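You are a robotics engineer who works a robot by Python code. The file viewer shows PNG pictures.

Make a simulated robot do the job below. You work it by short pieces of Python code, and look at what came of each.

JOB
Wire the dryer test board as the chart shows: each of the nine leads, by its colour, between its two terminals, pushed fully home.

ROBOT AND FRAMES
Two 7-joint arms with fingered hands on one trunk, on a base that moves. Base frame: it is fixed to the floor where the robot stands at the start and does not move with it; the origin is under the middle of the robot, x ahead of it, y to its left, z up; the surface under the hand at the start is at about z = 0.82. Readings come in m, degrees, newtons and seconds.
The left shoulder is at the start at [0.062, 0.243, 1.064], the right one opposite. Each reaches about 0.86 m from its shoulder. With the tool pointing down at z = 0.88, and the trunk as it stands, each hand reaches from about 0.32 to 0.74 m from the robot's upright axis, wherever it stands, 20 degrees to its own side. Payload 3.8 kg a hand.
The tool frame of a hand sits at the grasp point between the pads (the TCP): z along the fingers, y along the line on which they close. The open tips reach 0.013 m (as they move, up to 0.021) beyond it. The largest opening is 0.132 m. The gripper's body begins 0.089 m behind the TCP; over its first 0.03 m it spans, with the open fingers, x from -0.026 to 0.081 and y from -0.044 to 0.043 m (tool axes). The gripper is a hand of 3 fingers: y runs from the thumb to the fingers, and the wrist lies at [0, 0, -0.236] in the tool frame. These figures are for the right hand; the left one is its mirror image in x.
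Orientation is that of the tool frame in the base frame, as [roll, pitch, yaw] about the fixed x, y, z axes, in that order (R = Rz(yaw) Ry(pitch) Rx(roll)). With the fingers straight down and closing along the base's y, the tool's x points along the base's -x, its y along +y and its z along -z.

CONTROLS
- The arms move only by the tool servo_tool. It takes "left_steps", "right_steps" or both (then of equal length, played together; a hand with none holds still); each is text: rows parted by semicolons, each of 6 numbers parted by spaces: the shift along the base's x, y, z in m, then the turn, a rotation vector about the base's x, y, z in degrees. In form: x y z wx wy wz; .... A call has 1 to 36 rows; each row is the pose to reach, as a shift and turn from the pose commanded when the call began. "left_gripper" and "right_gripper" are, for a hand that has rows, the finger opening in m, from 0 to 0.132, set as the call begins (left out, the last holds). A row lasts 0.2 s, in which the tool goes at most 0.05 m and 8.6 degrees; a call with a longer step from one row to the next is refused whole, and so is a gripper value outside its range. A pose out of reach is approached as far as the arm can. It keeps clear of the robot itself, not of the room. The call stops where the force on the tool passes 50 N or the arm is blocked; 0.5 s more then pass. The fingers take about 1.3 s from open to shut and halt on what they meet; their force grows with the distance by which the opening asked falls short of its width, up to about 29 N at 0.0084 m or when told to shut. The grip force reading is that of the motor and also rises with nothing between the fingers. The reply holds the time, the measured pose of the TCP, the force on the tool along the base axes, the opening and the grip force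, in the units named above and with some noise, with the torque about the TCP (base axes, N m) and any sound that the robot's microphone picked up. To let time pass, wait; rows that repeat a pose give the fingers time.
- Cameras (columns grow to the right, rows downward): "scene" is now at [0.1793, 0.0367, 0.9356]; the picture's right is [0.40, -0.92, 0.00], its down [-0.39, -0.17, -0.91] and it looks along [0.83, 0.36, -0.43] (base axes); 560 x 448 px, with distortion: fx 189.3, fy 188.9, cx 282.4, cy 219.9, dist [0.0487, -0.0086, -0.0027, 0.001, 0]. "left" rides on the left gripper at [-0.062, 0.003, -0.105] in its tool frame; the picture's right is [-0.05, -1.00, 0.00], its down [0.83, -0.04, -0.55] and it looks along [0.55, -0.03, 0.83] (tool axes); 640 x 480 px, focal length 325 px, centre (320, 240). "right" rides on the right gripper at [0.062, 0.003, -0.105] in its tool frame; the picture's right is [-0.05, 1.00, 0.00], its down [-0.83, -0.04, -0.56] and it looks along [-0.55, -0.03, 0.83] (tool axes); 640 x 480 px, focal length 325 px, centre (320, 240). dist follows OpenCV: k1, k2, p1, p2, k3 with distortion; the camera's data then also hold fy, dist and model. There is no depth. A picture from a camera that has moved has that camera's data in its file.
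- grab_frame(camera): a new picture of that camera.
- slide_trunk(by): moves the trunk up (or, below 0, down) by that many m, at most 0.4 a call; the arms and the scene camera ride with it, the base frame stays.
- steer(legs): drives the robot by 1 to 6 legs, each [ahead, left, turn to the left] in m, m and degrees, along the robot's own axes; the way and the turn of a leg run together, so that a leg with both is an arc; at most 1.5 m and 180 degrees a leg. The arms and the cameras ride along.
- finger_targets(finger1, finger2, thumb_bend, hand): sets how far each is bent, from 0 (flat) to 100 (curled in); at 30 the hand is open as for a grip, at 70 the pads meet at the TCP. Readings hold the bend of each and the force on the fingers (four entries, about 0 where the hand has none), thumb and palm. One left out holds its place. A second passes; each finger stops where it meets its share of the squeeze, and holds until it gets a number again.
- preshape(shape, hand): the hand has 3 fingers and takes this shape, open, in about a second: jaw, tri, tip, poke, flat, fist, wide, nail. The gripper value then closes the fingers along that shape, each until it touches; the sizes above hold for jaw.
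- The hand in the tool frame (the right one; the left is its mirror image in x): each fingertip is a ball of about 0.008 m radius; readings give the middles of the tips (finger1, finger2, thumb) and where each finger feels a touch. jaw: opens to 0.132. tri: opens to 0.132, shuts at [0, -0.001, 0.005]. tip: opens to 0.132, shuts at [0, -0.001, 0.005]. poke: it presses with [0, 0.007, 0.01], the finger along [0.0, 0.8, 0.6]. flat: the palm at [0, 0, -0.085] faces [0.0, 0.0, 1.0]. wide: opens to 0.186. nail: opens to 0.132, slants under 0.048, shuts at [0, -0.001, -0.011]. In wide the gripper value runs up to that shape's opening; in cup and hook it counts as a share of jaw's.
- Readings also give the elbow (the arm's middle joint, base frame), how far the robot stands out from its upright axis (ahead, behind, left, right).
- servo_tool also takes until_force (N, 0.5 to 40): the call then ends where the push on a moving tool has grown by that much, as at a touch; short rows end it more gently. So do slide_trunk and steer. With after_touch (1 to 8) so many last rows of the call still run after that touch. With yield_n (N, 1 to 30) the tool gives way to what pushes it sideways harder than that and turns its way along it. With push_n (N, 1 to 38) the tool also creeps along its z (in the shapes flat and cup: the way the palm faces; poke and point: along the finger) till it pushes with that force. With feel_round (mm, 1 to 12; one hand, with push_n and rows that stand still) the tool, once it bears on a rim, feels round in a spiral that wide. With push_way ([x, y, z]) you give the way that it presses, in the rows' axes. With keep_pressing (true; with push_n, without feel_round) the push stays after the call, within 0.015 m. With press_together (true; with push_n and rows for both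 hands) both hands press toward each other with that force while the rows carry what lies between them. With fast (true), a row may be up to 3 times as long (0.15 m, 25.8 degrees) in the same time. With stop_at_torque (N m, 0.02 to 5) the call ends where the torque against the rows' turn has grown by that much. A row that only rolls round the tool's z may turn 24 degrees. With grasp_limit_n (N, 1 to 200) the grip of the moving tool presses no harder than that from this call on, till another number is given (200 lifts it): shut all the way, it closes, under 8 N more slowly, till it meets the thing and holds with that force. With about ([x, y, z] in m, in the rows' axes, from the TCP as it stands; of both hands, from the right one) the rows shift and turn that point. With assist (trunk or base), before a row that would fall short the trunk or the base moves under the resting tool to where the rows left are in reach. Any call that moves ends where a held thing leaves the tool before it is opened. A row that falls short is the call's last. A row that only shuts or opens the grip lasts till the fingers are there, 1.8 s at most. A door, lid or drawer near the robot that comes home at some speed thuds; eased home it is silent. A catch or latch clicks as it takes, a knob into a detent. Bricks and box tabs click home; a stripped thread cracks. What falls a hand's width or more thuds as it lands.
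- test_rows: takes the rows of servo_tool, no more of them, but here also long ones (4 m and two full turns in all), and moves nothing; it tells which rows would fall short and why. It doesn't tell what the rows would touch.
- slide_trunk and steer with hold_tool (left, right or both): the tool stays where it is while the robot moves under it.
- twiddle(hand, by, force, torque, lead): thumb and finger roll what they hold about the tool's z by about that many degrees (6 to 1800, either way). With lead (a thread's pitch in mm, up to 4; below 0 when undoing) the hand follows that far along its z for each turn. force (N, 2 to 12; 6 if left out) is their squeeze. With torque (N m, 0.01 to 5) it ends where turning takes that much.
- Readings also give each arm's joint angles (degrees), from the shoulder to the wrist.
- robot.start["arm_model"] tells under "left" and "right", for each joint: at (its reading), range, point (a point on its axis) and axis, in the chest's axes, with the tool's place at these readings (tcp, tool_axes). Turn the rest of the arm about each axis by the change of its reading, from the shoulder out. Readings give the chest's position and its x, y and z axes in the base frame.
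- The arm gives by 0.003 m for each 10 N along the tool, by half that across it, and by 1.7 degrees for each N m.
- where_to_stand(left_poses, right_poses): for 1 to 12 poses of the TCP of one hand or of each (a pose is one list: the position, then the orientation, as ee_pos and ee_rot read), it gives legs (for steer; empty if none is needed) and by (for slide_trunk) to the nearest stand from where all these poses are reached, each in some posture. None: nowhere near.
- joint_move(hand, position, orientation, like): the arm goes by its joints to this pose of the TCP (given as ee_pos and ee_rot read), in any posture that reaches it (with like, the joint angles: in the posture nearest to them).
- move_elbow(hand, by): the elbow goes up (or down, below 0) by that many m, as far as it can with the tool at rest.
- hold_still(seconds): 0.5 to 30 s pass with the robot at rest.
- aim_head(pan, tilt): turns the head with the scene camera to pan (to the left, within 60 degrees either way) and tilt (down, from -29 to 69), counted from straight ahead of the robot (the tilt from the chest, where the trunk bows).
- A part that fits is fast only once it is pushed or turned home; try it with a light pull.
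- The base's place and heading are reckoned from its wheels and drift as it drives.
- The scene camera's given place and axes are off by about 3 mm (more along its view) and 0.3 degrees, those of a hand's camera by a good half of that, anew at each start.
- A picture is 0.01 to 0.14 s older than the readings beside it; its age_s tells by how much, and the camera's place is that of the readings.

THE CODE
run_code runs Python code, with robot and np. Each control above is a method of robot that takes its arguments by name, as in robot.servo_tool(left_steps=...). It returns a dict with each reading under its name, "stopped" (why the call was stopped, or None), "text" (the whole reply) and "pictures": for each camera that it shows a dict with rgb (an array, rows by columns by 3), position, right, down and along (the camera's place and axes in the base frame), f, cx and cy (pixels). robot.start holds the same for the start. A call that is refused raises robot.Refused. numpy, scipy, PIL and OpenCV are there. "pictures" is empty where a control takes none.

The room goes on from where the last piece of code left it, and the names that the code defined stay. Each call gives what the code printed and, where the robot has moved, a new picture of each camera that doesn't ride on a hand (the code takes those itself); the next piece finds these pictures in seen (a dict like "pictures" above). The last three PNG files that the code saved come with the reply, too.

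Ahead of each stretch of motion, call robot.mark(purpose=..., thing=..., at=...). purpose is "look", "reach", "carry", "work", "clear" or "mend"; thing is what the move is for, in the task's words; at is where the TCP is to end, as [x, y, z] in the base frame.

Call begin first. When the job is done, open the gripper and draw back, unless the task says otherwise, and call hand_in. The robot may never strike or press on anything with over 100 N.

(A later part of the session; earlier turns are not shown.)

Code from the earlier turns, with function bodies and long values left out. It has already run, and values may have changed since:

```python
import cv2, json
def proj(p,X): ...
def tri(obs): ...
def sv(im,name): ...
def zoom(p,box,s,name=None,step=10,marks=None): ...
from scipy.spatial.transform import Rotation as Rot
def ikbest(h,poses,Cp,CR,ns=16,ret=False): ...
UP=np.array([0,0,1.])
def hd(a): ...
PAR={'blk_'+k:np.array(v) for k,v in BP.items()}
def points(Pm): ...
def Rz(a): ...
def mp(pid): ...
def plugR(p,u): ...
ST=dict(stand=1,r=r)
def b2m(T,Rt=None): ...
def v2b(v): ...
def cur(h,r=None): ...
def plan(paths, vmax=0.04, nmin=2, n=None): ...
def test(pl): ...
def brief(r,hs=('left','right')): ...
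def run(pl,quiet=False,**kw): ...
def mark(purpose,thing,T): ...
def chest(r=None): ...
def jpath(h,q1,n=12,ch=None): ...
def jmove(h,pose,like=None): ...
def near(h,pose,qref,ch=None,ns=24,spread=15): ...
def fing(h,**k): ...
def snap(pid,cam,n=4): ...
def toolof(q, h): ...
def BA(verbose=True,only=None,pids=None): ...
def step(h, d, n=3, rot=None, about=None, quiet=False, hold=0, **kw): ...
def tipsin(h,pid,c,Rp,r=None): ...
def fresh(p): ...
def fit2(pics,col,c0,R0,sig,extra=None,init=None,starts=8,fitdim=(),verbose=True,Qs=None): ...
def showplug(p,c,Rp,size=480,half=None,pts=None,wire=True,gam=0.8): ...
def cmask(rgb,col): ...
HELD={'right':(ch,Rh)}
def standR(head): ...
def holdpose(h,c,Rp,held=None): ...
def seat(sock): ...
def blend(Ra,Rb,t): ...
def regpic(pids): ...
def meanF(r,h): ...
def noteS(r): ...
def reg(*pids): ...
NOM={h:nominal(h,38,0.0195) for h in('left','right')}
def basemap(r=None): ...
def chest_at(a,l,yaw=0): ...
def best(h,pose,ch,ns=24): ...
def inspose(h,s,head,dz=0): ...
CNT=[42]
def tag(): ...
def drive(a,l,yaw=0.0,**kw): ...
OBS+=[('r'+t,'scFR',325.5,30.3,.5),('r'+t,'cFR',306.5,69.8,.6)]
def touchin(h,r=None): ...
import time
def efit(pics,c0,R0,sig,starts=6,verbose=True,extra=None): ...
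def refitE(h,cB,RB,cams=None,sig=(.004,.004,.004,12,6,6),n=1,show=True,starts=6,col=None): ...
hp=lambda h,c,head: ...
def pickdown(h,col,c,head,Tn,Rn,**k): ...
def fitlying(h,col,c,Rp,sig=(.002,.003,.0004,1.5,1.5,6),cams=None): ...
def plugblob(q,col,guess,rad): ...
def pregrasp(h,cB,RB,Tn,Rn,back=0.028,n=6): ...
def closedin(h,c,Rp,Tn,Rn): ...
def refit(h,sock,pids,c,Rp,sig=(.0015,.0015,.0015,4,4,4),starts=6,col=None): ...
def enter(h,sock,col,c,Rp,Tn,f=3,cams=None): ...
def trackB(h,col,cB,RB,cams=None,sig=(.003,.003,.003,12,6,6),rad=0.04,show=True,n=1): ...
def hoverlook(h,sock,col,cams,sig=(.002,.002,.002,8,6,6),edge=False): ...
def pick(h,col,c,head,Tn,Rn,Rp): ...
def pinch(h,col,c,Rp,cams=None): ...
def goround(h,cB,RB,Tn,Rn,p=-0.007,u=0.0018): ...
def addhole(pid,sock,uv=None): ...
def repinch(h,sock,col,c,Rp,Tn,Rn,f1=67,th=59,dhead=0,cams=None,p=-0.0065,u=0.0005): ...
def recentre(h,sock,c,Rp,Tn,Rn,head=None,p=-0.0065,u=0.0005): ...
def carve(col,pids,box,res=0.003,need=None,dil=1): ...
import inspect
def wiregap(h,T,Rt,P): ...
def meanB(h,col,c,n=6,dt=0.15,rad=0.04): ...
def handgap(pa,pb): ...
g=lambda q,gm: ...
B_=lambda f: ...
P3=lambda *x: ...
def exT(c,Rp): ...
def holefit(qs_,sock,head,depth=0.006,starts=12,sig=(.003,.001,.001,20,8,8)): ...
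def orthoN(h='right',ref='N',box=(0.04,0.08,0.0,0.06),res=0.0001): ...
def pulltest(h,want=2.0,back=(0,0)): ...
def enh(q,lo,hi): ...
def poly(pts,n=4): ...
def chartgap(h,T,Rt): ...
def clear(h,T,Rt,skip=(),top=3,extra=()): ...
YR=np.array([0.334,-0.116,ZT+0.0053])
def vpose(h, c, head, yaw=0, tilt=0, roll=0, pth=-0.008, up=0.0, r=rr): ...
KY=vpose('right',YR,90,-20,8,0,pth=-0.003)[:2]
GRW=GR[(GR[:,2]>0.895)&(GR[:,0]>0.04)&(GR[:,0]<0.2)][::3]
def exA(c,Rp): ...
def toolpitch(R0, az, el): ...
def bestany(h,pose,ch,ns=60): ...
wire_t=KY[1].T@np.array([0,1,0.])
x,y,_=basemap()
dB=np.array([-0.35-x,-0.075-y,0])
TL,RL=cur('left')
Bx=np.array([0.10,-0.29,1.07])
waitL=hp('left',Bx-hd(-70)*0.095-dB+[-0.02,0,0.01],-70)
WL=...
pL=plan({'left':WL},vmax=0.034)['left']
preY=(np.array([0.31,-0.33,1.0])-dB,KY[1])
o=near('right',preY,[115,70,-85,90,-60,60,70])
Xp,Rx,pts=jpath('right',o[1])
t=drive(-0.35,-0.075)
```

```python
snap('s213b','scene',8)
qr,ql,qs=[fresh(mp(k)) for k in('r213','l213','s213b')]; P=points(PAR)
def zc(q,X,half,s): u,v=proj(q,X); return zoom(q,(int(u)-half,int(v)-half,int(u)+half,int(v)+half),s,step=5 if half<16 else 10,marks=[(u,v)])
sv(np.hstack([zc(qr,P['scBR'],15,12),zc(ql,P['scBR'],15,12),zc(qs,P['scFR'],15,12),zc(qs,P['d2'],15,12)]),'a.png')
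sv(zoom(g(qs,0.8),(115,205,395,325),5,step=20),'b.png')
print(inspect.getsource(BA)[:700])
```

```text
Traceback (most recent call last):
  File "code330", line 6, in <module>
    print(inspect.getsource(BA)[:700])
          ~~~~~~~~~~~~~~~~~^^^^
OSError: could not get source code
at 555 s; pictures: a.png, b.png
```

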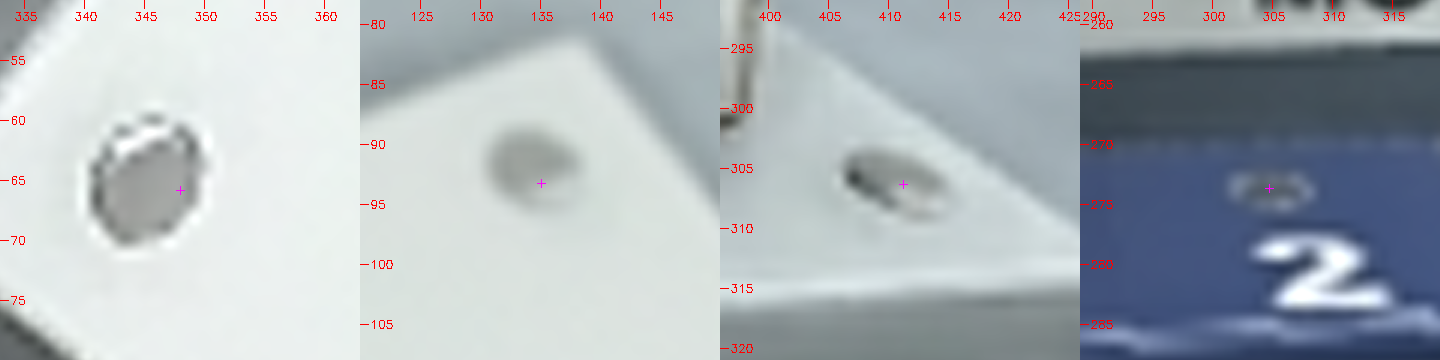

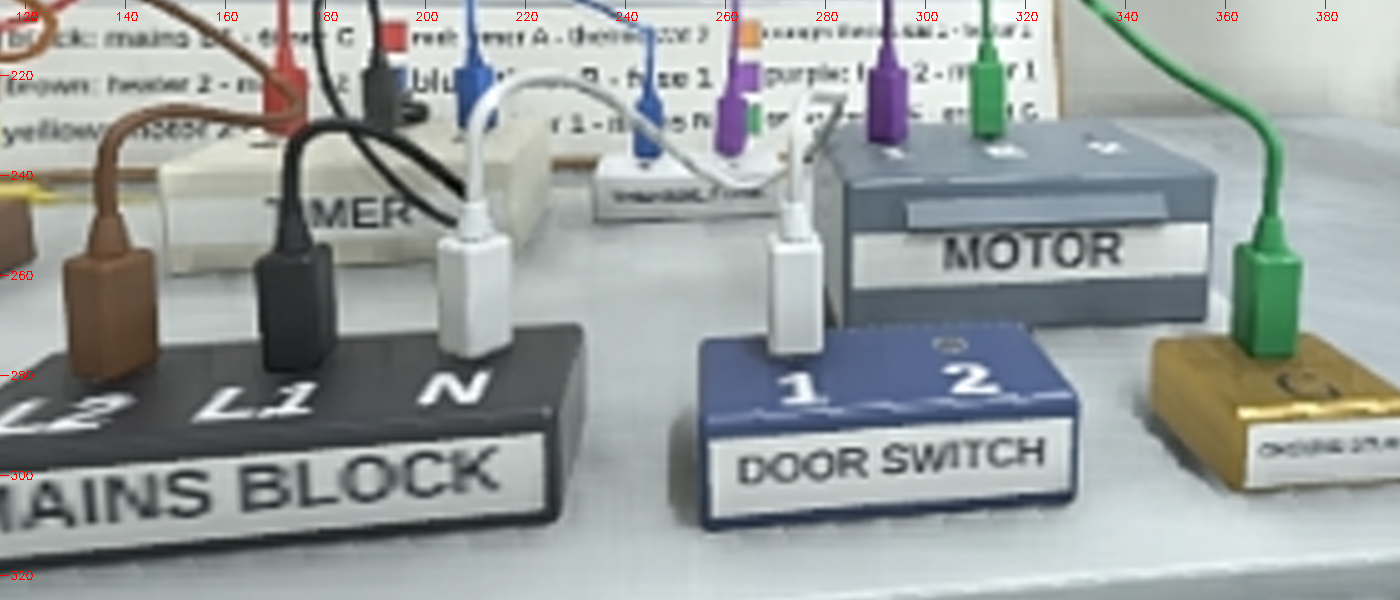

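```python
OBS.append(('r213','scBR',345.0,65.0,0.5)); regpic(['r213']); qr=fresh(mp('r213'))
PU=carve('purple',['r213','s213b','s167','r166','l201','s200'],(0.12,0.385,-0.22,-0.03,0.89,1.06),need=4,dil=2); print(len(PU))
for z in np.arange(0.9,1.05,0.012):
    m=np.abs(PU[:,2]-z)<0.002
    if m.any(): P_=PU[m]; P_=P_[np.argsort(P_[:,0])]; print(round(z,3),P_[0].round(3),P_[-1].round(3))
cy,Ry_=fit2([fresh(mp('r168')),fresh(mp('l201')),fresh(mp('r166'))],'yellow',YR,plugR(hd(270),UP),(.004,.004,.0004,1,1,8)); hy=np.degrees(np.arctan2(Ry_[1,0],Ry_[0,0]))%360; print(cy,hy)
K=vpose('right',cy,hy-180,-20,8,0,pth=-0.003,up=0.018,r=ST['r'])[:2]; K0=vpose('right',cy,hy-180,-20,8,0,pth=-0.003,up=0.0,r=ST['r'])[:2]
WR=[(np.array([0.33,-0.22,0.93]),K[1]),(K[0]+[0.0,-0.022,0.022],K[1]),K]
pR=plan({'right':WR},vmax=0.032)['right']; print(len(pR),test(plan({'right':WR+[K0]})).split('\n')[0]); print([clear('right',*p,top=1)[0] for p in pR+[K0]],[wiregap('right',*p,PU[::2])[0] for p in pR+[K0]])
```

```text
1154
0.9 [ 0.144 -0.145  0.899] [ 0.165 -0.151  0.899]
0.912 [ 0.141 -0.139  0.911] [ 0.363 -0.1    0.911]
0.924 [ 0.15  -0.151  0.923] [ 0.159 -0.154  0.923]
0.936 [ 0.144 -0.136  0.935] [ 0.282 -0.106  0.935]
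0.948 [ 0.192 -0.142  0.947] [ 0.279 -0.1    0.947]
0.96 [ 0.207 -0.139  0.959] [ 0.315 -0.106  0.959]
0.972 [ 0.219 -0.136  0.971] [ 0.318 -0.106  0.971]
0.984 [ 0.231 -0.139  0.983] [ 0.309 -0.103  0.983]
0.996 [ 0.189 -0.097  0.995] [ 0.3   -0.106  0.995]
1.008 [ 0.252 -0.13   1.007] [ 0.291 -0.109  1.007]
yellow shift [ 2.3  2.  -0. ] turn [ 0.2  0.  -0.8] sd [0.3 0.4 0.4] [1.  1.  1.3] n [(64, 119), (34, 71), (44, 73)] rms 0.43 {}
[ 0.33598323 -0.11828196  0.82727727] 269.2063001961757
11 every row is in reach
[('chart/thm', 89), ('chart/thm', 77), ('chart/thm', 64), ('chart/thp', 52), ('chart/thp', 45), ('chart/thp', 38), ('chart/thp', 31), ('chart/thp', 24), ('chart/thp', 19), ('chart/thp', 15), ('chart/thp', 13), ('table/f1', 1)] [178, 161, 138, 114, 93, 76, 58, 36, 22, 15, 11, 20]
at 555 s; pictures: scene
```

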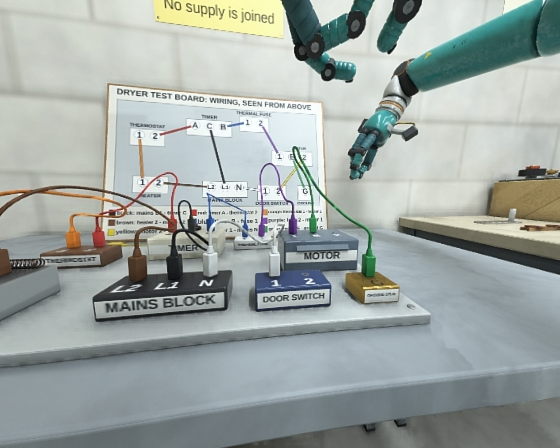

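```python
mark('reach','yellow lead plug',K0[0]); r=run({'right':pR}); print(b2m(np.array(r['right_elbow'])))
t=tag(); snap('r'+t,'right',3); qr,=reg('r'+t)
cy,Ry_=fit2([qr],'yellow',cy,Ry_,(.004,.004,.0003,1,1,8)); cy,Ry_=efit([qr],cy,Ry_,(.002,.002,.0003,1,1,4),starts=3); hy=np.degrees(np.arctan2(Ry_[1,0],Ry_[0,0]))%360; print(tipsin('right','r'+t,cy,Ry_),cy,hy)
Tn,Rn=toolof(qr,'right'); sv(np.hstack([showplug(qr,cy,Ry_,480,half=110),np.asarray(qr['rgb']).astype(np.uint8)]),'c.png')
```

```text
t 557.8 stopped: None {"right joints allow a turn about the tool's z of": [100.0, -250.0]}
  >> right joints allow a turn about the tool's z of: [100.0, -250.0]
  right map [ 0.3391 -0.1148  0.8538] z [ 0.09  0.46 -0.88] F [-0.4 -0.4 -0.7] gap 0.0207 grip 0.1 bend [66.0, 100.0, 61.0] ff [0.0, 0.0, 0.0, 0.0, 0.0, 0.1]
     tips [[0.0117, 0.0154, 0.0054], [-0.0121, -0.0214, -0.0427], [-0.0005, -0.0192, -0.0014]] q [116.3, 42.3, -85.7, 53.3, -59.3, 64.3, 79.1] {}
   off target mm [-0.1 -0.8  0.9] deg 0.15
[ 0.06099177 -0.37246614  1.0892    ]
r214 no holes
yellow shift [ 0.4 -0.3 -0.2] turn [ 0.2 -1.1  0.3] sd [0.3 0.2 0.4] [0.8 0.9 0.5] n [(147, 185)] rms 0.25 {}
efit shift [ 0.7 -0.4  0. ] turn [1.8 2.1 0.8] scores [229, 229, 229] 2nd [-0.  0. -0. -0.  0. -0.]
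[[-11.1 -13.4  22.8]
 [ 22.6  25.7  62.4]
 [  9.   18.   22.4]] [ 0.3353078  -0.1193675   0.82709012] 270.2944627193485
at 558 s; pictures: scene, c.png
```

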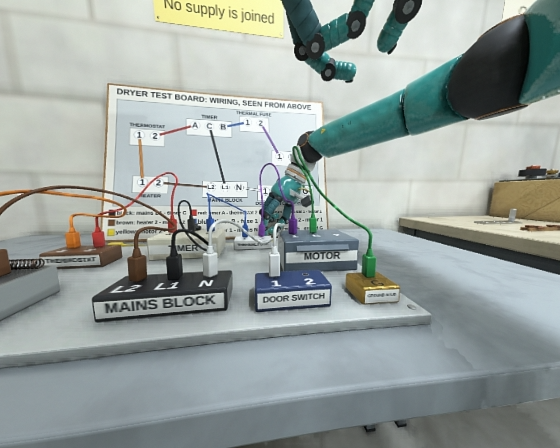

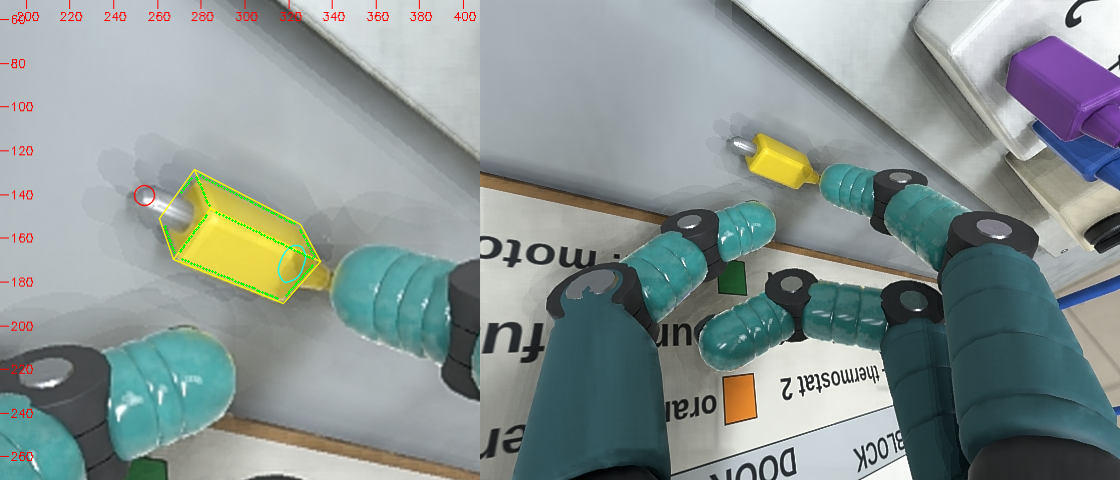

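```python
T1,R1_,dz_=vpose('right',cy,hy-180,-15,8,0,pth=-0.003,up=0.0,r=ST['r']); tp=np.array(ST['r']['right_fingertips'])[[0,2]]
rel=(tp@R1_.T+T1-cy)@Ry_; T1=T1-Ry_[:,1]*rel[:,1].mean()-Ry_[:,0]*(rel[:,0].mean()+0.001); print(((tp@R1_.T+T1-cy)@Ry_*1e3).round(1).tolist(),closedin('right',cy,Ry_,T1,R1_).tolist(),clear('right',T1,R1_,top=4))
def godown(h,K,Tn,Rn,f=2.5):
    d=K[0]-Tn; w=Rot.from_matrix(K[1]@Rn.T).as_rotvec(degrees=True); print('move',(d*1e3).round(1),w.round(1)); H=-d[2]
    zs=list(np.linspace(0,H-0.004,max(int(np.ceil((H-0.004)/0.0045)),2)+1)[1:])+[H+x for x in(-0.002,-0.001,0,0.001,0.002,0.003)]; fr=[min(1,(i+1)/2) for i in range(len(zs))]
    r=robot.servo_tool(**{h+'_steps':'; '.join('%.5f %.5f %.5f %.3f %.3f %.3f'%(*v2b(np.r_[d[:2]*a,-z]),*v2b(w*a)) for z,a in zip(zs,fr))},until_force=f); ST['r']=r
    print(r['stopped'],cur(h)[0].round(4),meanF(r,h).round(1),r[h+'_finger forces'],r[h+'_fingertips']); return r
if clear('right',T1,R1_,top=1,skip=('table',))[0][1]>=5:
    mark('reach','yellow lead plug',T1); r=godown('right',(T1,R1_),Tn,Rn)
    cy,Ry_,Tn,Rn=fitlying('right','yellow',cy,Ry_); print(closedin('right',cy,Ry_,Tn,Rn).tolist())
```

```text
[[-9.4, -16.7, 3.8], [7.4, 16.7, 3.1]] [[-3.0, -11.6, 4.4], [3.8, 11.5, 5.5]] [('table/f1', 1), ('chart/thp', 5), ('board/f1', 10), ('fuse/f1m', 23)]
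move [ -1.9   0.5 -19.3] [0.  0.2 6.1]
stopped in row 10 (right hand): the force on the tool changed by as much as was asked; the commanded pose now lies on the row's line, as far along as the tool got [ 0.335  -0.1132  0.8356] [0.9 0.2 0. ] [0.0, 0.1, 0.0, 0.0, 0.1, 0.0] [[0.0122, 0.0141, 0.0049], [-0.0121, -0.0214, -0.0427], [-0.0002, -0.016, -0.0024]]
r215 no holes
efit shift [ 0.1 -3.1  0.2] turn [ 2.1  0.7 -1.6] scores [244, 243, 240, 87, 87] 2nd [ 0. -0.  0. -0. -0. -0.]
[[-8.8, -14.8, 4.3], [17.5, 29.7, 42.2], [4.2, 15.8, 4.4]] [ 0.3322 -0.1195  0.8272] -91.3
[[-4.0, -10.2, 4.9], [2.1, 13.1, 5.1]]
at 560 s; pictures: scene, c.png
```

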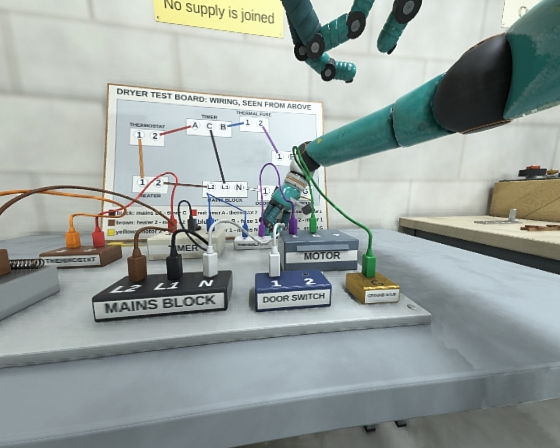

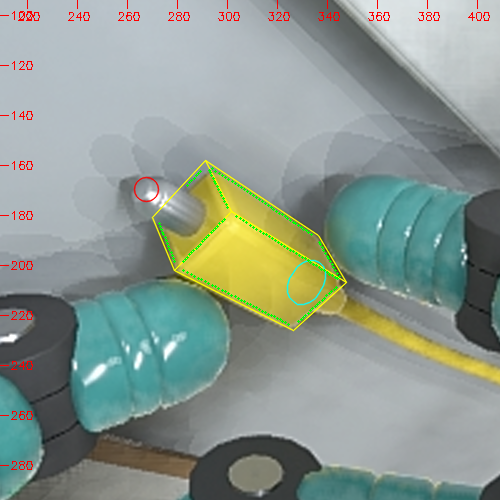

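```python
r=step('right',[-0.0008,0,-0.0015],1,hold=2,quiet=True); print(cur('right')[0].round(4),meanF(r,'right').round(1),r['right_finger forces'],r['right_fingertips'],r.get('right_touch'))
cy,Ry_,Tn,Rn=fitlying('right','yellow',cy,Ry_); print(closedin('right',cy,Ry_,Tn,Rn).tolist(),clear('right',Tn,Rn))
```

```text
[ 0.3348 -0.1128  0.8353] [0.7 0.1 1.7] [1.3, 0.0, 0.1, 0.1, 0.1, 0.0] [[0.0115, 0.0148, 0.0046], [-0.0121, -0.0214, -0.0427], [-0.0002, -0.016, -0.0024]] [[0.0165, 0.0141, 0.0145], None, None]
r216 no holes
efit shift [ 0.5 -0.3  0.1] turn [-0.3 -0.3 -0.2] scores [252, 252, 252, 252, 252] 2nd [-0.1  0.  -0.1  0.1  0.  -0. ]
[[-10.5, -14.9, 4.6], [16.6, 29.6, 41.8], [3.2, 15.8, 4.1]] [ 0.3319 -0.12    0.8272] -91.5
[[-5.0, -10.2, 4.5], [1.1, 13.1, 4.8]] [('table/f1', 1), ('chart/thp', 7), ('board/f1', 9)]
at 561 s; pictures: scene, c.png
```

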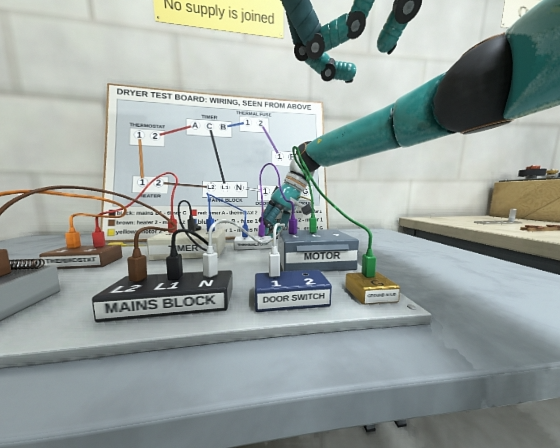

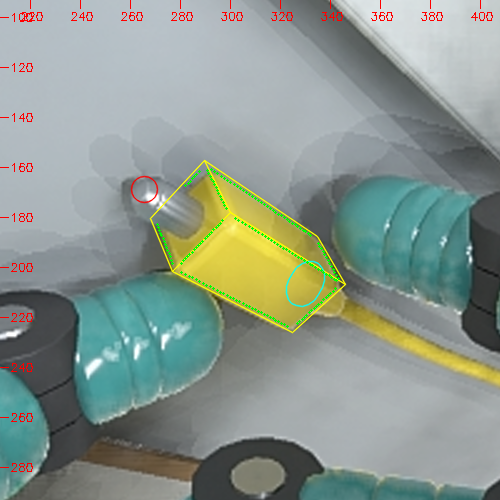

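```python
r=fing('right',finger1=82,thumb_bend=63)
t=tag(); snap('r'+t,'right',3); qr,=reg('r'+t); Tn,Rn=toolof(qr,'right')
cy,Ry_=fit2([qr],'yellow',cy,Ry_,(.003,.003,.001,10,4,12),starts=10); cy,Ry_=efit([qr],cy,Ry_,(.002,.002,.001,6,3,5),starts=6); HELD['right']=(Rn.T@(cy-Tn),Rn.T@Ry_)
print(cy,np.degrees(np.arctan2(Ry_[1,0],Ry_[0,0])),tipsin('right','r'+t,cy,Ry_).tolist(),touchin('right')); sv(showplug(qr,cy,Ry_,500,half=90),'c.png')
```

```text
t 562.5 stopped: None {}
  right map [ 0.3357 -0.1139  0.8341] z [ 0.03  0.47 -0.88] F [0.1 0.7 0.1] gap 0.0093 grip 9.5 bend [71.0, 100.0, 63.0] ff [10.1, 0.0, 0.1, 0.0, 9.5, 0.0]
     tips [[0.0117, 0.0077, 0.0027], [-0.0121, -0.0214, -0.0427], [0.0002, -0.0128, -0.0045]] q [114.1, 39.0, -84.2, 47.4, -58.0, 67.7, 69.6] {'right_touch': [[0.009, 0.0042, 0.0023], None, [0.004, -0.0081, 0.001]]}
r217 no holes
yellow shift [0.7 1.2 0.9] turn [-3.4 -3.4 -8.6] sd [0.7 0.3 0.7] [1.2 1.4 0.6] n [(90, 255)] rms 0.47 {}
efit shift [ 0.5 -0.3 -0.3] turn [ 2.3  1.9 -1.2] scores [174, 172, 170, 169, 163, 154] 2nd [ 0.8 -0.2  0.6  0.2 -0.1 -0. ]
[ 0.33258485 -0.12125076  0.82790989] -101.43112258061161 [[-4.3, -10.7, 2.9], [11.8, 31.3, 41.0], [-0.5, 13.4, 6.1]] [[-4.6, -6.3, 2.9], None, [-2.2, 6.8, 1.6]]
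at 563 s; pictures: scene, c.png
```

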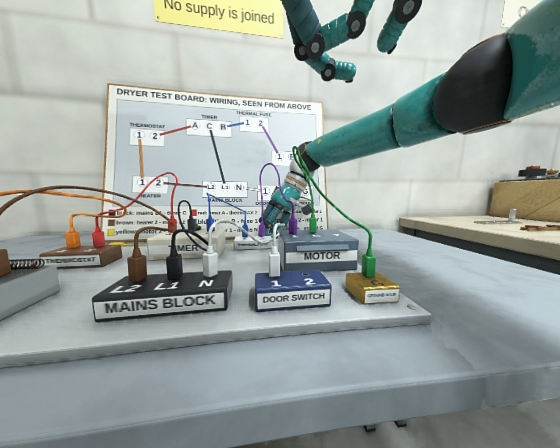

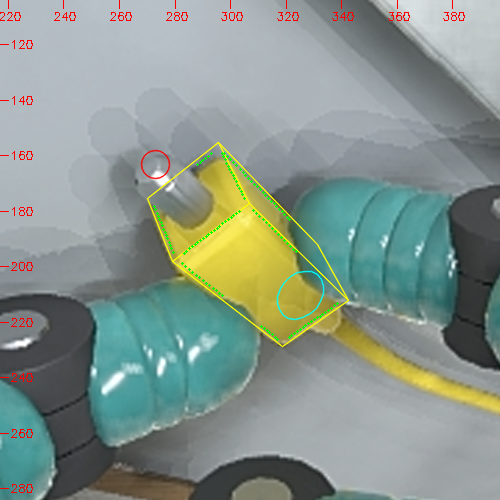

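```python
T0,R0=cur('right'); P3=lambda *x:np.array(x,float); RP=lambda az,el_:toolpitch(R0,az,el_)
W=[(T0+[-0.001,-0.003,0.016],R0),(P3(0.330,-0.20,0.865),R0),(P3(0.322,-0.30,0.885),RP(80,-60)),(P3(0.305,-0.365,1.0),RP(68,-48)),(P3(0.285,-0.37,1.14),RP(60,-32)),(P3(0.22,-0.36,1.27),RP(62,-17)),(P3(0.095,-0.34,1.355),RP(66,-10))]
pR=plan({'right':W},vmax=0.027)['right']; tx=test({'right':pR}); print(len(pR),tx); print([clear('right',*p,top=1)[0] for p in pR][:12]); print([handgap(cur('left'),p) for p in pR][-8:])
for p in pR[::4]: print(p[0].round(2),bestany('right',p,chest(),30))
```

```text
32 every row is in reach
right fingertips at the last pose, as now bent (base frame): [[0.506, -0.073, 1.35], [0.528, -0.126, 1.358], [0.526, -0.086, 1.347]]
[('table/f1', 9), ('chart/thp', 14), ('chart/thp', 16), ('chart/thp', 18), ('chart/thp', 20), ('chart/thp', 23), ('chart/thp', 27), ('chart/thm', 37), ('chart/thm', 51), ('chart/th', 69), ('chart/th', 83), ('chart/th', 97)]
[251, 247, 243, 238, 233, 229, 227, 226]
[ 0.34 -0.11  0.84] (46, [119, 40, -94, 48, -48, 65, 67], [0.06, -0.36, 1.09])
[ 0.33 -0.2   0.87] (45, [117, 52, -90, 54, -50, 70, 64], [0.04, -0.42, 1.1])
[ 0.32 -0.3   0.89] (45, [118, 65, -95, 59, -45, 69, 61], [0.01, -0.49, 1.12])
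[ 0.31 -0.36  0.97] (44, [123, 78, -94, 64, -38, 70, 64], [-0.04, -0.53, 1.15])
[ 0.3  -0.37  1.08] (45, [120, 87, -77, 71, -40, 70, 77], [-0.08, -0.56, 1.16])
[ 0.27 -0.37  1.18] (46, [124, 92, -72, 72, -34, 69, 81], [-0.1, -0.58, 1.17])
[ 0.22 -0.36  1.27] (46, [122, 96, -59, 77, -30, 68, 87], [-0.13, -0.59, 1.17])
[ 0.14 -0.35  1.33] (43, [101, 98, -21, 84, -34, 71, 101], [-0.15, -0.6, 1.15])
at 563 s; pictures: scene
```

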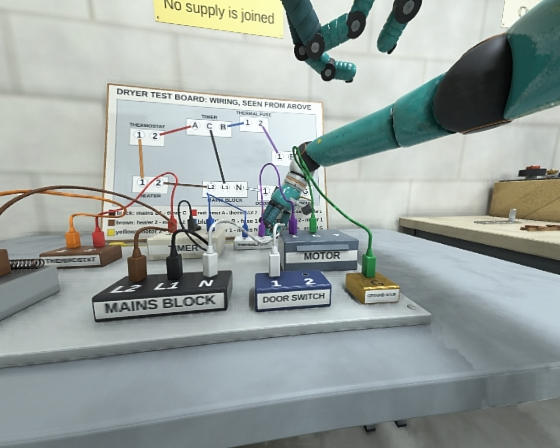

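```python
mark('carry','yellow lead',W[-1][0]); r=run({'right':pR}); print(b2m(np.array(r['right_elbow'])),touchin('right'))
r=robot.hold_still(seconds=3.0); ST['r']=r
cB,RB,Tn,Rn=trackB('left','yellow',np.array([0.10,-0.29,1.07]),standR(-70),sig=(.003,.003,.003,25,8,8),rad=0.06); t=str(CNT[0]); snap('r'+t,'right',2)
sv(np.hstack([np.asarray(mp('r'+t)['rgb']).astype(np.uint8),np.asarray(mp('l'+t)['rgb']).astype(np.uint8)]),'a.png')
```

```text
t 569.3 stopped: None {"right joints allow a turn about the tool's z of": [70.0, -270.0]}
  >> right joints allow a turn about the tool's z of: [70.0, -270.0]
  right map [ 0.0945 -0.3404  1.3553] z [ 0.4   0.9  -0.17] F [ 0.4  0.4 -1. ] gap 0.009 grip 10.3 bend [71.0, 100.0, 63.0] ff [9.7, 0.1, 0.0, 0.0, 9.7, 0.0]
     tips [[0.0121, 0.0091, 0.0021], [-0.0121, -0.0214, -0.0427], [0.0002, -0.0109, -0.0051]] q [124.3, 108.3, -49.3, 91.0, -21.3, 66.1, 97.1] {'right_touch': [[0.0083, 0.0035, 0.0008], None, [0.004, -0.0071, -0.0002]]}
   off target mm [-0.5 -0.4  0.3] deg 0.28
[-0.19896921 -0.61018641  1.1811    ] [[-4.1, -5.1, 4.2], None, [-2.1, 6.1, 3.0]]
l218 no holes
s218 holes [('d2', 0.75)] shift mm [-0.4 -0.2]
yellow shift [  6.3 -17.4   0.8] turn [ 5.4  7.1 11.4] sd [6.3 3.  3.3] [26.8 15.2 11. ] n [(0, 0), (15, 32)] rms 0.85 {}
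 c [ 0.1161 -0.2833  1.0637] head -74.7 axis [-0.152 -0.176 -0.973] tips [[-26.1, 29.9, 97.2], [-43.8, 88.3, 122.3], [-24.5, 69.1, 87.0]] closed [[-29.0, 37.3, 94.5], [-24.5, 60.9, 92.9]]
at 574 s; pictures: scene, c.png, a.png
```

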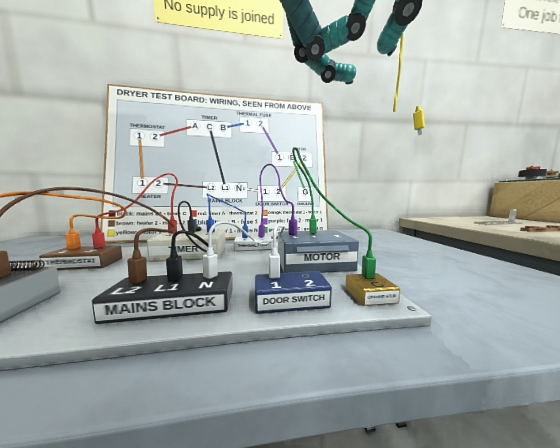

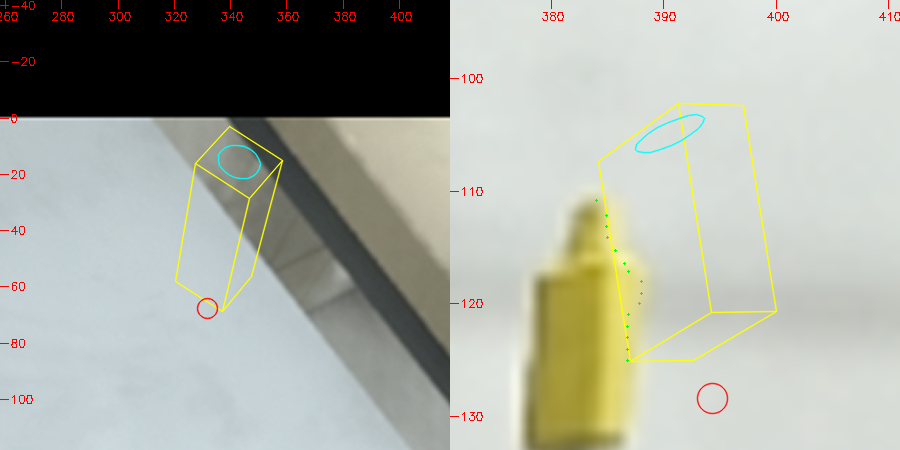

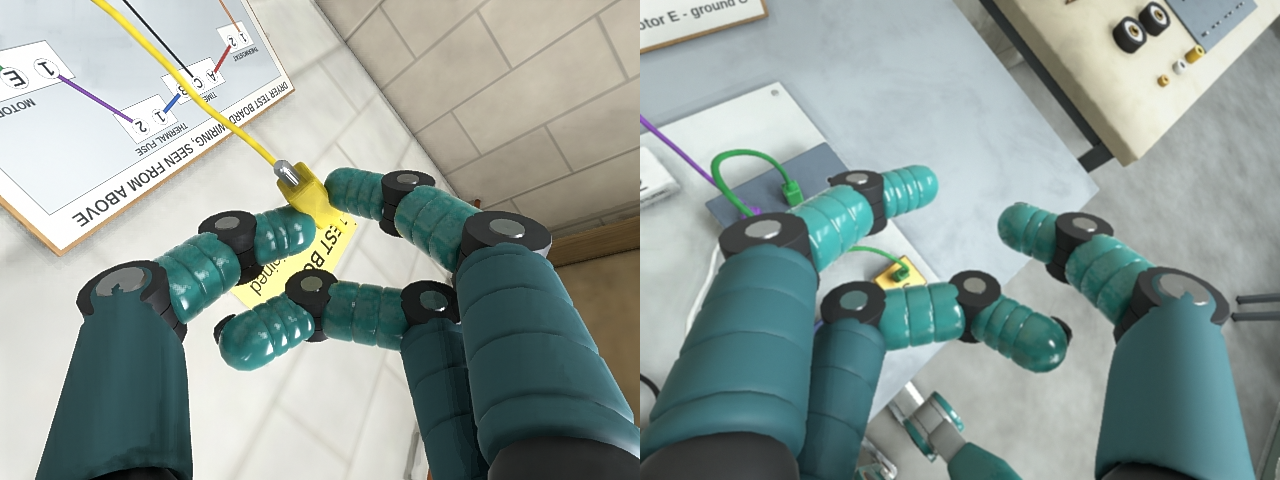

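```python
qs=fresh(mp('s218')); ql=fresh(mp('l218'))
def blobs(q,col,box,minA=40):
    m=(cmask(q['rgb'],col)>0.5).astype(np.uint8); x0,y0,x1,y1=box; mm=np.zeros_like(m); mm[y0:y1,x0:x1]=m[y0:y1,x0:x1]
    mm=cv2.morphologyEx(mm,cv2.MORPH_OPEN,np.ones((4,4),np.uint8)); n,lab,stt,cen=cv2.connectedComponentsWithStats(mm); return [(cen[i].round(1).tolist(),int(stt[i,4])) for i in range(1,n) if stt[i,4]>=minA]
r=robot.hold_still(seconds=3.0); ST['r']=r
for i in range(10):
    pb=robot.grab_frame(camera='scene')['pictures']['scene']; pa=robot.grab_frame(camera='left')['pictures']['left']
    print(blobs(pb,'yellow',(335,60,480,180)),blobs(pa,'yellow',(200,0,480,200),150)); time.sleep(0.05)
sv(np.hstack([np.asarray(pa['rgb']).astype(np.uint8)[:448],np.asarray(pb['rgb']).astype(np.uint8)]),'a.png')
```

```text
[([363.4, 121.9], 175)] []
[([368.6, 119.4], 193)] [([289.8, 17.5], 998)]
[([387.0, 114.8], 210)] [([345.6, 37.0], 1754), ([391.8, 11.2], 215)]
[([410.0, 109.4], 248)] [([383.8, 49.5], 1677)]
[([420.9, 109.1], 269)] [([392.1, 40.5], 1686)]
[([418.0, 109.9], 254)] [([386.5, 37.7], 1663)]
[([415.0, 111.4], 247)] [([381.3, 35.6], 1646)]
[([412.6, 112.7], 235)] [([376.5, 33.0], 1622)]
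[([410.0, 113.3], 244)] [([372.2, 31.3], 1605)]
[([408.4, 113.5], 234)] [([369.1, 29.9], 1587)]
at 581 s; pictures: scene, a.png
```

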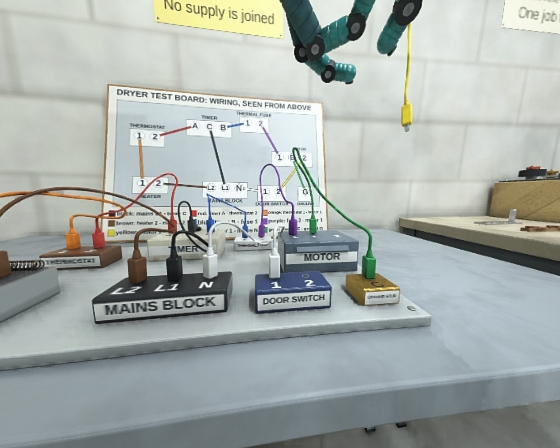

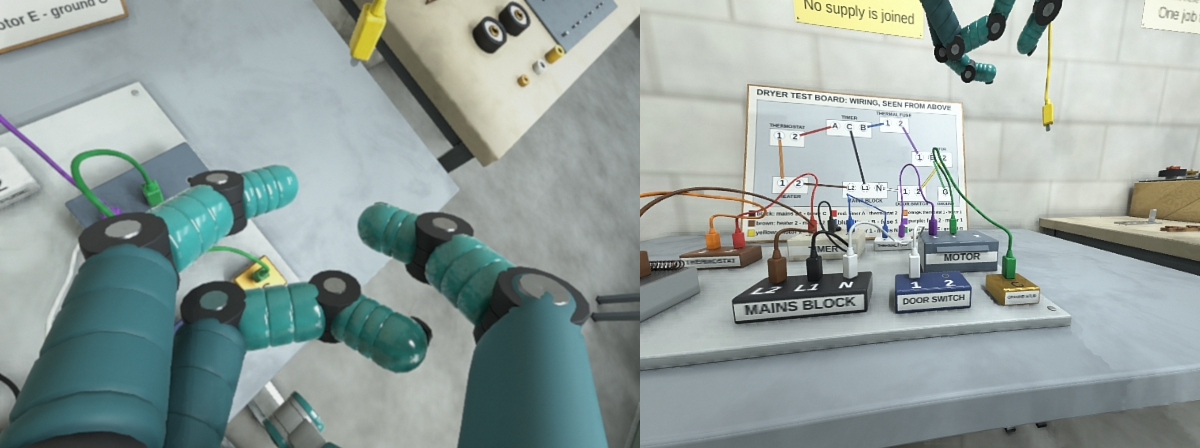

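```python
def swing(h,col,n=8,box=(335,60,480,180),boxh=(200,0,480,260)):
    out=[]
    for i in range(n):
        pb=robot.grab_frame(camera='scene')['pictures']['scene']; pa=robot.grab_frame(camera=h)['pictures'][h]; a,b=blobs(pb,col,box),blobs(pa,col,boxh,400)
        out.append((a[0][0] if a else None,max(b,key=lambda x:x[1])[0] if b else None))
    print(out); return out
r=robot.hold_still(seconds=8.0); ST['r']=r
o_=swing('left','yellow')
```

```text
[([392.7, 118.4], [337.4, 19.5]), ([392.7, 118.4], [337.4, 19.5]), ([392.7, 118.4], [337.4, 19.5]), ([392.7, 118.4], [337.4, 19.5]), ([392.7, 118.4], [337.4, 19.5]), ([392.7, 118.4], [337.4, 19.5]), ([392.7, 118.4], [337.4, 19.5]), ([392.7, 118.4], [337.4, 19.5])]
at 591 s; pictures: scene
```

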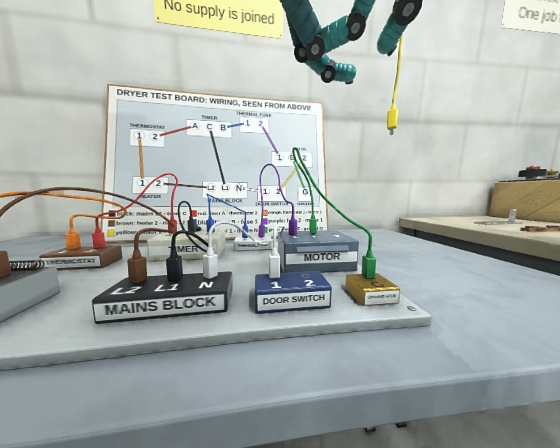

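```python
g0,e=tri([(qs,392.7,118.4),(ql,337.4,22)]); print(g0,e)
cB,RB,Tn,Rn=trackB('left','yellow',g0,standR(-70),sig=(.003,.003,.003,25,8,8),rad=0,n=2)
cB,RB,Tn,Rn=refitE('left',cB,RB,cams=('left','scene'),sig=(.002,.002,.002,12,4,4),starts=10)
```

```text
[ 0.12530945 -0.29221155  1.06172807] [array([ 0.24, -0.14]), array([-0.58,  0.01])]
l219 no holes
s219 holes [('d2', 0.7)] shift mm [-0.3 -0.3]
yellow shift [-0.2 -2.  -1.6] turn [ 2.  11.5  2. ] sd [0.5 0.1 0.6] [1.3 3.5 1. ] n [(87, 96), (43, 81)] rms 0.75 {}
 c [ 0.1277 -0.293   1.062 ] head -71.9 axis [ 0.032 -0.199 -0.979] tips [[-42.2, 28.5, 108.8], [-71.3, 81.7, 134.5], [-46.6, 67.8, 100.2]] closed [[-46.1, 35.4, 106.2], [-45.6, 59.4, 105.7]]
l220 no holes
s220 holes [('d2', 0.7)] shift mm [-0.3 -0.3]
efit shift [-0.4 -1.5 -0.9] turn [-26.   -6.1  -0.5] scores [211, 201, 201, 201, 201, 201, 201, 200, 200, 198] 2nd [ 0.7 -0.6 -0.4 -1.1  0.4 -0.2]
 c [ 0.1294 -0.2933  1.0625] head -46.0 axis [-0.015 -0.105 -0.994] tips [[-29.6, -22.3, 115.4], [-55.0, 13.4, 164.6], [-34.2, 16.6, 125.3]]
at 591 s; pictures: c.png
```

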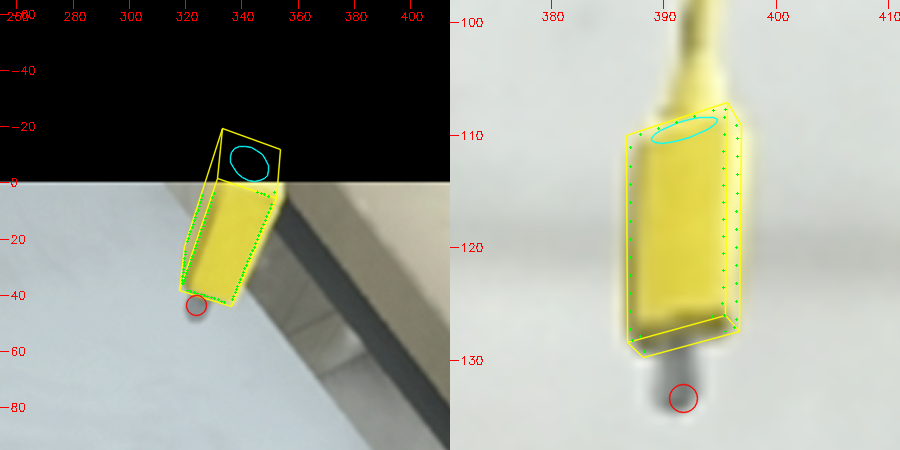

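```python
cB=np.array([0.128,-0.2935,1.0622]); RB=plugR([0,-0.03,-1],-hd(-50))
G_=holdpose('left',cB,RB,NOM['left']); p_=plan({'left':[(G_[0]+RB[:,2]*0.028,G_[1]),G_]})['left']; print(test({'left':p_}).split('\n')[0],[wiregap('left',*p,GRW)[0] for p in p_])
r=pregrasp('left',cB,RB,Tn,Rn,0.028,n=7); print(r['stopped'],noteS(r))
cB,RB,Tn,Rn=trackB('left','yellow',cB,RB,sig=(.003,.003,.003,15,5,5),rad=0.03,n=2)
cB,RB,Tn,Rn=refitE('left',cB,RB,cams=('left','scene'),sig=(.001,.002,.002,8,3,3),starts=6)
```

```text
every row is in reach [71, 67, 65, 70, 81, 91, 97]
move mm [ 60.8 -71.6 -19.5] turn [-1.8  0.2 20.2]
None []
l221 no holes
s221 holes [('d2', 0.62)] shift mm [ 0.2 -0.4]
 blob [ 0.1296 -0.295   1.0623] [array([-0.64, -0.21]), array([ 0.21, -0.1 ])]
yellow shift [-1.7 -0.3  1.9] turn [-2.2  1.4  2. ] sd [0.5 0.1 0.4] [0.8 0.8 0.3] n [(134, 229), (49, 61)] rms 0.75 {}
 c [ 0.1286 -0.2933  1.064 ] head -47.7 axis [-0.01  -0.071 -0.997] tips [[-1.8, -19.3, 29.6], [-25.9, 31.6, 64.0], [-7.5, 20.6, 25.0]] closed [[-6.1, -12.2, 28.3], [-5.6, 11.8, 29.6]]
l222 no holes
s222 holes [('d2', 0.62)] shift mm [ 0.2 -0.4]
efit shift [ 0.  -0.5  0.1] turn [-2.4  0.3 -0.5] scores [339, 339, 339, 336, 336, 336] 2nd [ 0.  0. -0.  0.  0.  0.]
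 c [ 0.1289 -0.2928  1.0639] head -45.3 axis [ 0.    -0.069 -0.998] tips [[-1.8, -20.0, 28.7], [-26.5, 29.2, 65.0], [-7.8, 20.0, 25.6]]
at 593 s; pictures: scene, c.png
```

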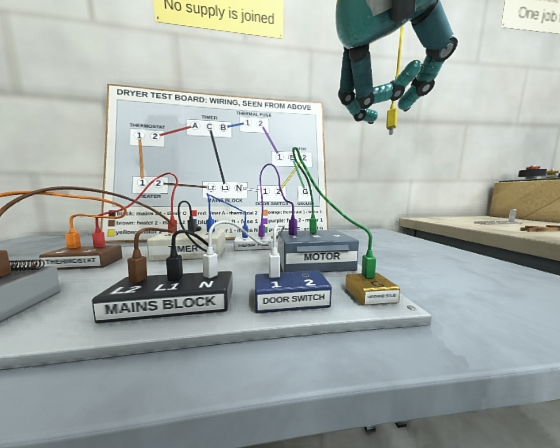

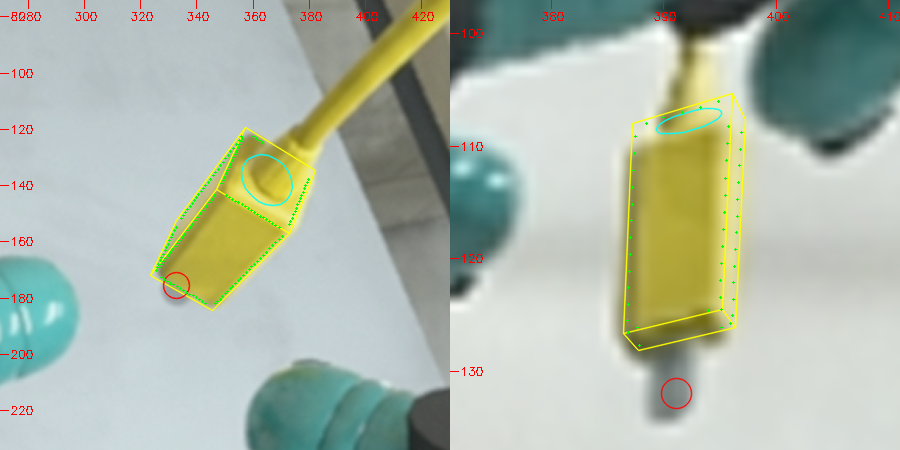

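```python
RB=blend(RB,standR(-46.5),0.4); cB=cB+[0,0,-0.0008]
r=goround('left',cB,RB,Tn,Rn,p=-0.0062,u=0.0022)
cB,RB,Tn,Rn=trackB('left','yellow',cB,RB,sig=(.0015,.003,.003,6,3,3),rad=0,n=2); c1=cB
cB,RB,Tn,Rn=refitE('left',cB,RB,cams=('left','scene'),sig=(.001,.002,.002,5,3,3),starts=6); cl_=closedin('left',cB,RB,Tn,Rn); print(cl_.tolist())
```

```text
move [ 17.8 -20.    0.8] [-0.9  0.1  4.4]
l223 no holes
s223 holes [('d2', 0.68)] shift mm [-0.1 -0.2]
yellow shift [ 0.  -0.6 -0. ] turn [1.7 0.1 1.5] sd [0.5 0.1 0.3] [0.8 0.7 0.3] n [(127, 233), (40, 42)] rms 0.57 {}
 c [ 0.1294 -0.2924  1.0631] head -47.6 axis [-0.018 -0.062 -0.998] tips [[-0.0, -19.3, 4.2], [-23.5, 33.8, 35.3], [-6.2, 20.0, -3.3]] closed [[-4.4, -12.5, 2.5], [-4.1, 11.6, 1.9]]
l224 no holes
s224 holes [('d2', 0.68)] shift mm [-0.1 -0.2]
efit shift [ 0.4 -0.4 -0.4] turn [-2.5 -1.8 -0.8] scores [344, 344, 344, 344, 344, 341] 2nd [-0. -0.  0. -0.  0. -0.]
 c [ 0.1299 -0.2924  1.0627] head -45.1 axis [-0.03  -0.03  -0.999] tips [[-0.0, -19.1, 3.7], [-23.2, 32.3, 37.9], [-6.9, 20.4, -1.8]]
[[-4.5, -12.2, 2.4], [-4.6, 11.9, 2.9]]
at 595 s; pictures: scene, c.png
```

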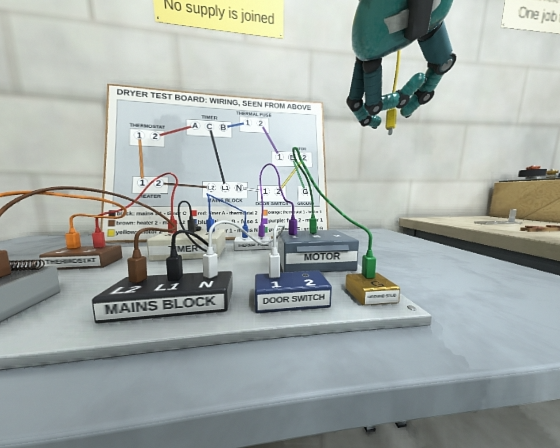

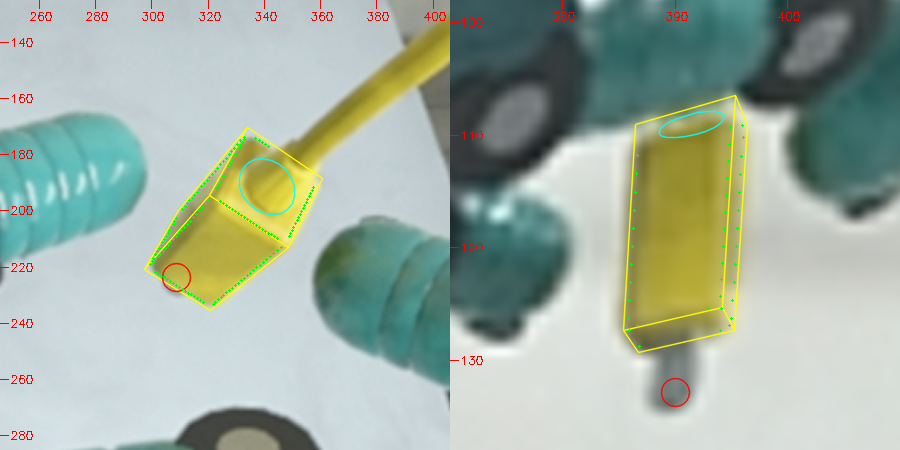

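```python
r=step('left',-RB[:,2]*0.0006+[0,0,0.0016],1,hold=1,quiet=True)
r=fing('left',finger1=80,thumb_bend=64.5)
cB,RB,Tn,Rn=refitE('left',cB,RB,cams=('left','scene'),sig=(.0015,.003,.003,10,6,8),n=3,starts=8,col='yellow'); HELD['left']=(Rn.T@(cB-Tn),Rn.T@RB); print(touchin('left'))
for hl in(5,12,20,28): P_=holdpose('left',seat('d2'),standR(hl)); print(hl,clear('left',*P_,top=3),wiregap('left',*P_,GRW),best('left',P_,chest(),40))
```

```text
t 596.1 stopped: None {}
  left map [ 0.1251 -0.2878  1.0642] z [ 0.65 -0.48 -0.59] F [-0.8  0.7 -0.2] gap 0.0081 grip 15.2 bend [72.0, 100.0, 64.0] ff [15.1, 0.0, 0.0, 0.0, 14.9, 0.1]
     tips [[-0.0121, 0.0058, -0.0001], [0.0119, -0.0223, -0.0438], [-0.0007, -0.0144, -0.001]] q [151.5, 30.4, -87.8, 105.8, -114.6, 61.7, 24.5] {'left_touch': [[-0.0087, 0.0009, -0.0008], None, [-0.0039, -0.0103, -0.0013]]}
l225 no holes
s225 holes [('d2', 0.63)] shift mm [ 0.1 -0.2]
yellow shift [-0.4  0.7  0.6] turn [-3.1  1.3 -7.3] sd [0.5 0.1 0.3] [1.6 0.6 0.6] n [(83, 171), (25, 27)] rms 0.53 {}
efit shift [-0.1 -0.   0.1] turn [-2.8 -0.7 -0.3] scores [193, 192, 191, 191, 191, 191, 189, 183] 2nd [ 0.5  0.2 -0.3  0.3  0.  -0.1]
 c [ 0.1289 -0.2924  1.0633] head -39.2 axis [ 0.067  0.058 -0.996] tips [[-6.9, -11.7, 1.1], [-29.1, 24.4, 39.5], [-8.5, 11.5, 1.3]]
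[[-7.2, -5.7, 1.8], None, [-9.1, 6.3, 1.2]]
5 [('plug_d1/f1', 4), ('wire_d1/f1', 8), ('door/f1m', 9)] (21, 'thm') (19, [148, 10, -103, 125, -113, 95, 96], 1.21)
12 [('plug_d1/f1', 7), ('door/f1m', 9), ('wire_d1/f1', 11)] (17, 'thp') (19, [149, 8, -103, 120, -107, 96, 98], 1.21)
20 [('door/f1m', 9), ('plug_d1/f1', 9), ('wire_d1/f1', 13)] (13, 'thp') (18, [150, 5, -103, 114, -100, 96, 100], 1.21)
28 [('door/f1m', 9), ('plug_d1/f1', 11), ('wire_d1/f1', 15)] (10, 'thm') (17, [151, 2, -103, 107, -94, 97, 101], 1.2)
at 596 s; pictures: scene, c.png
```

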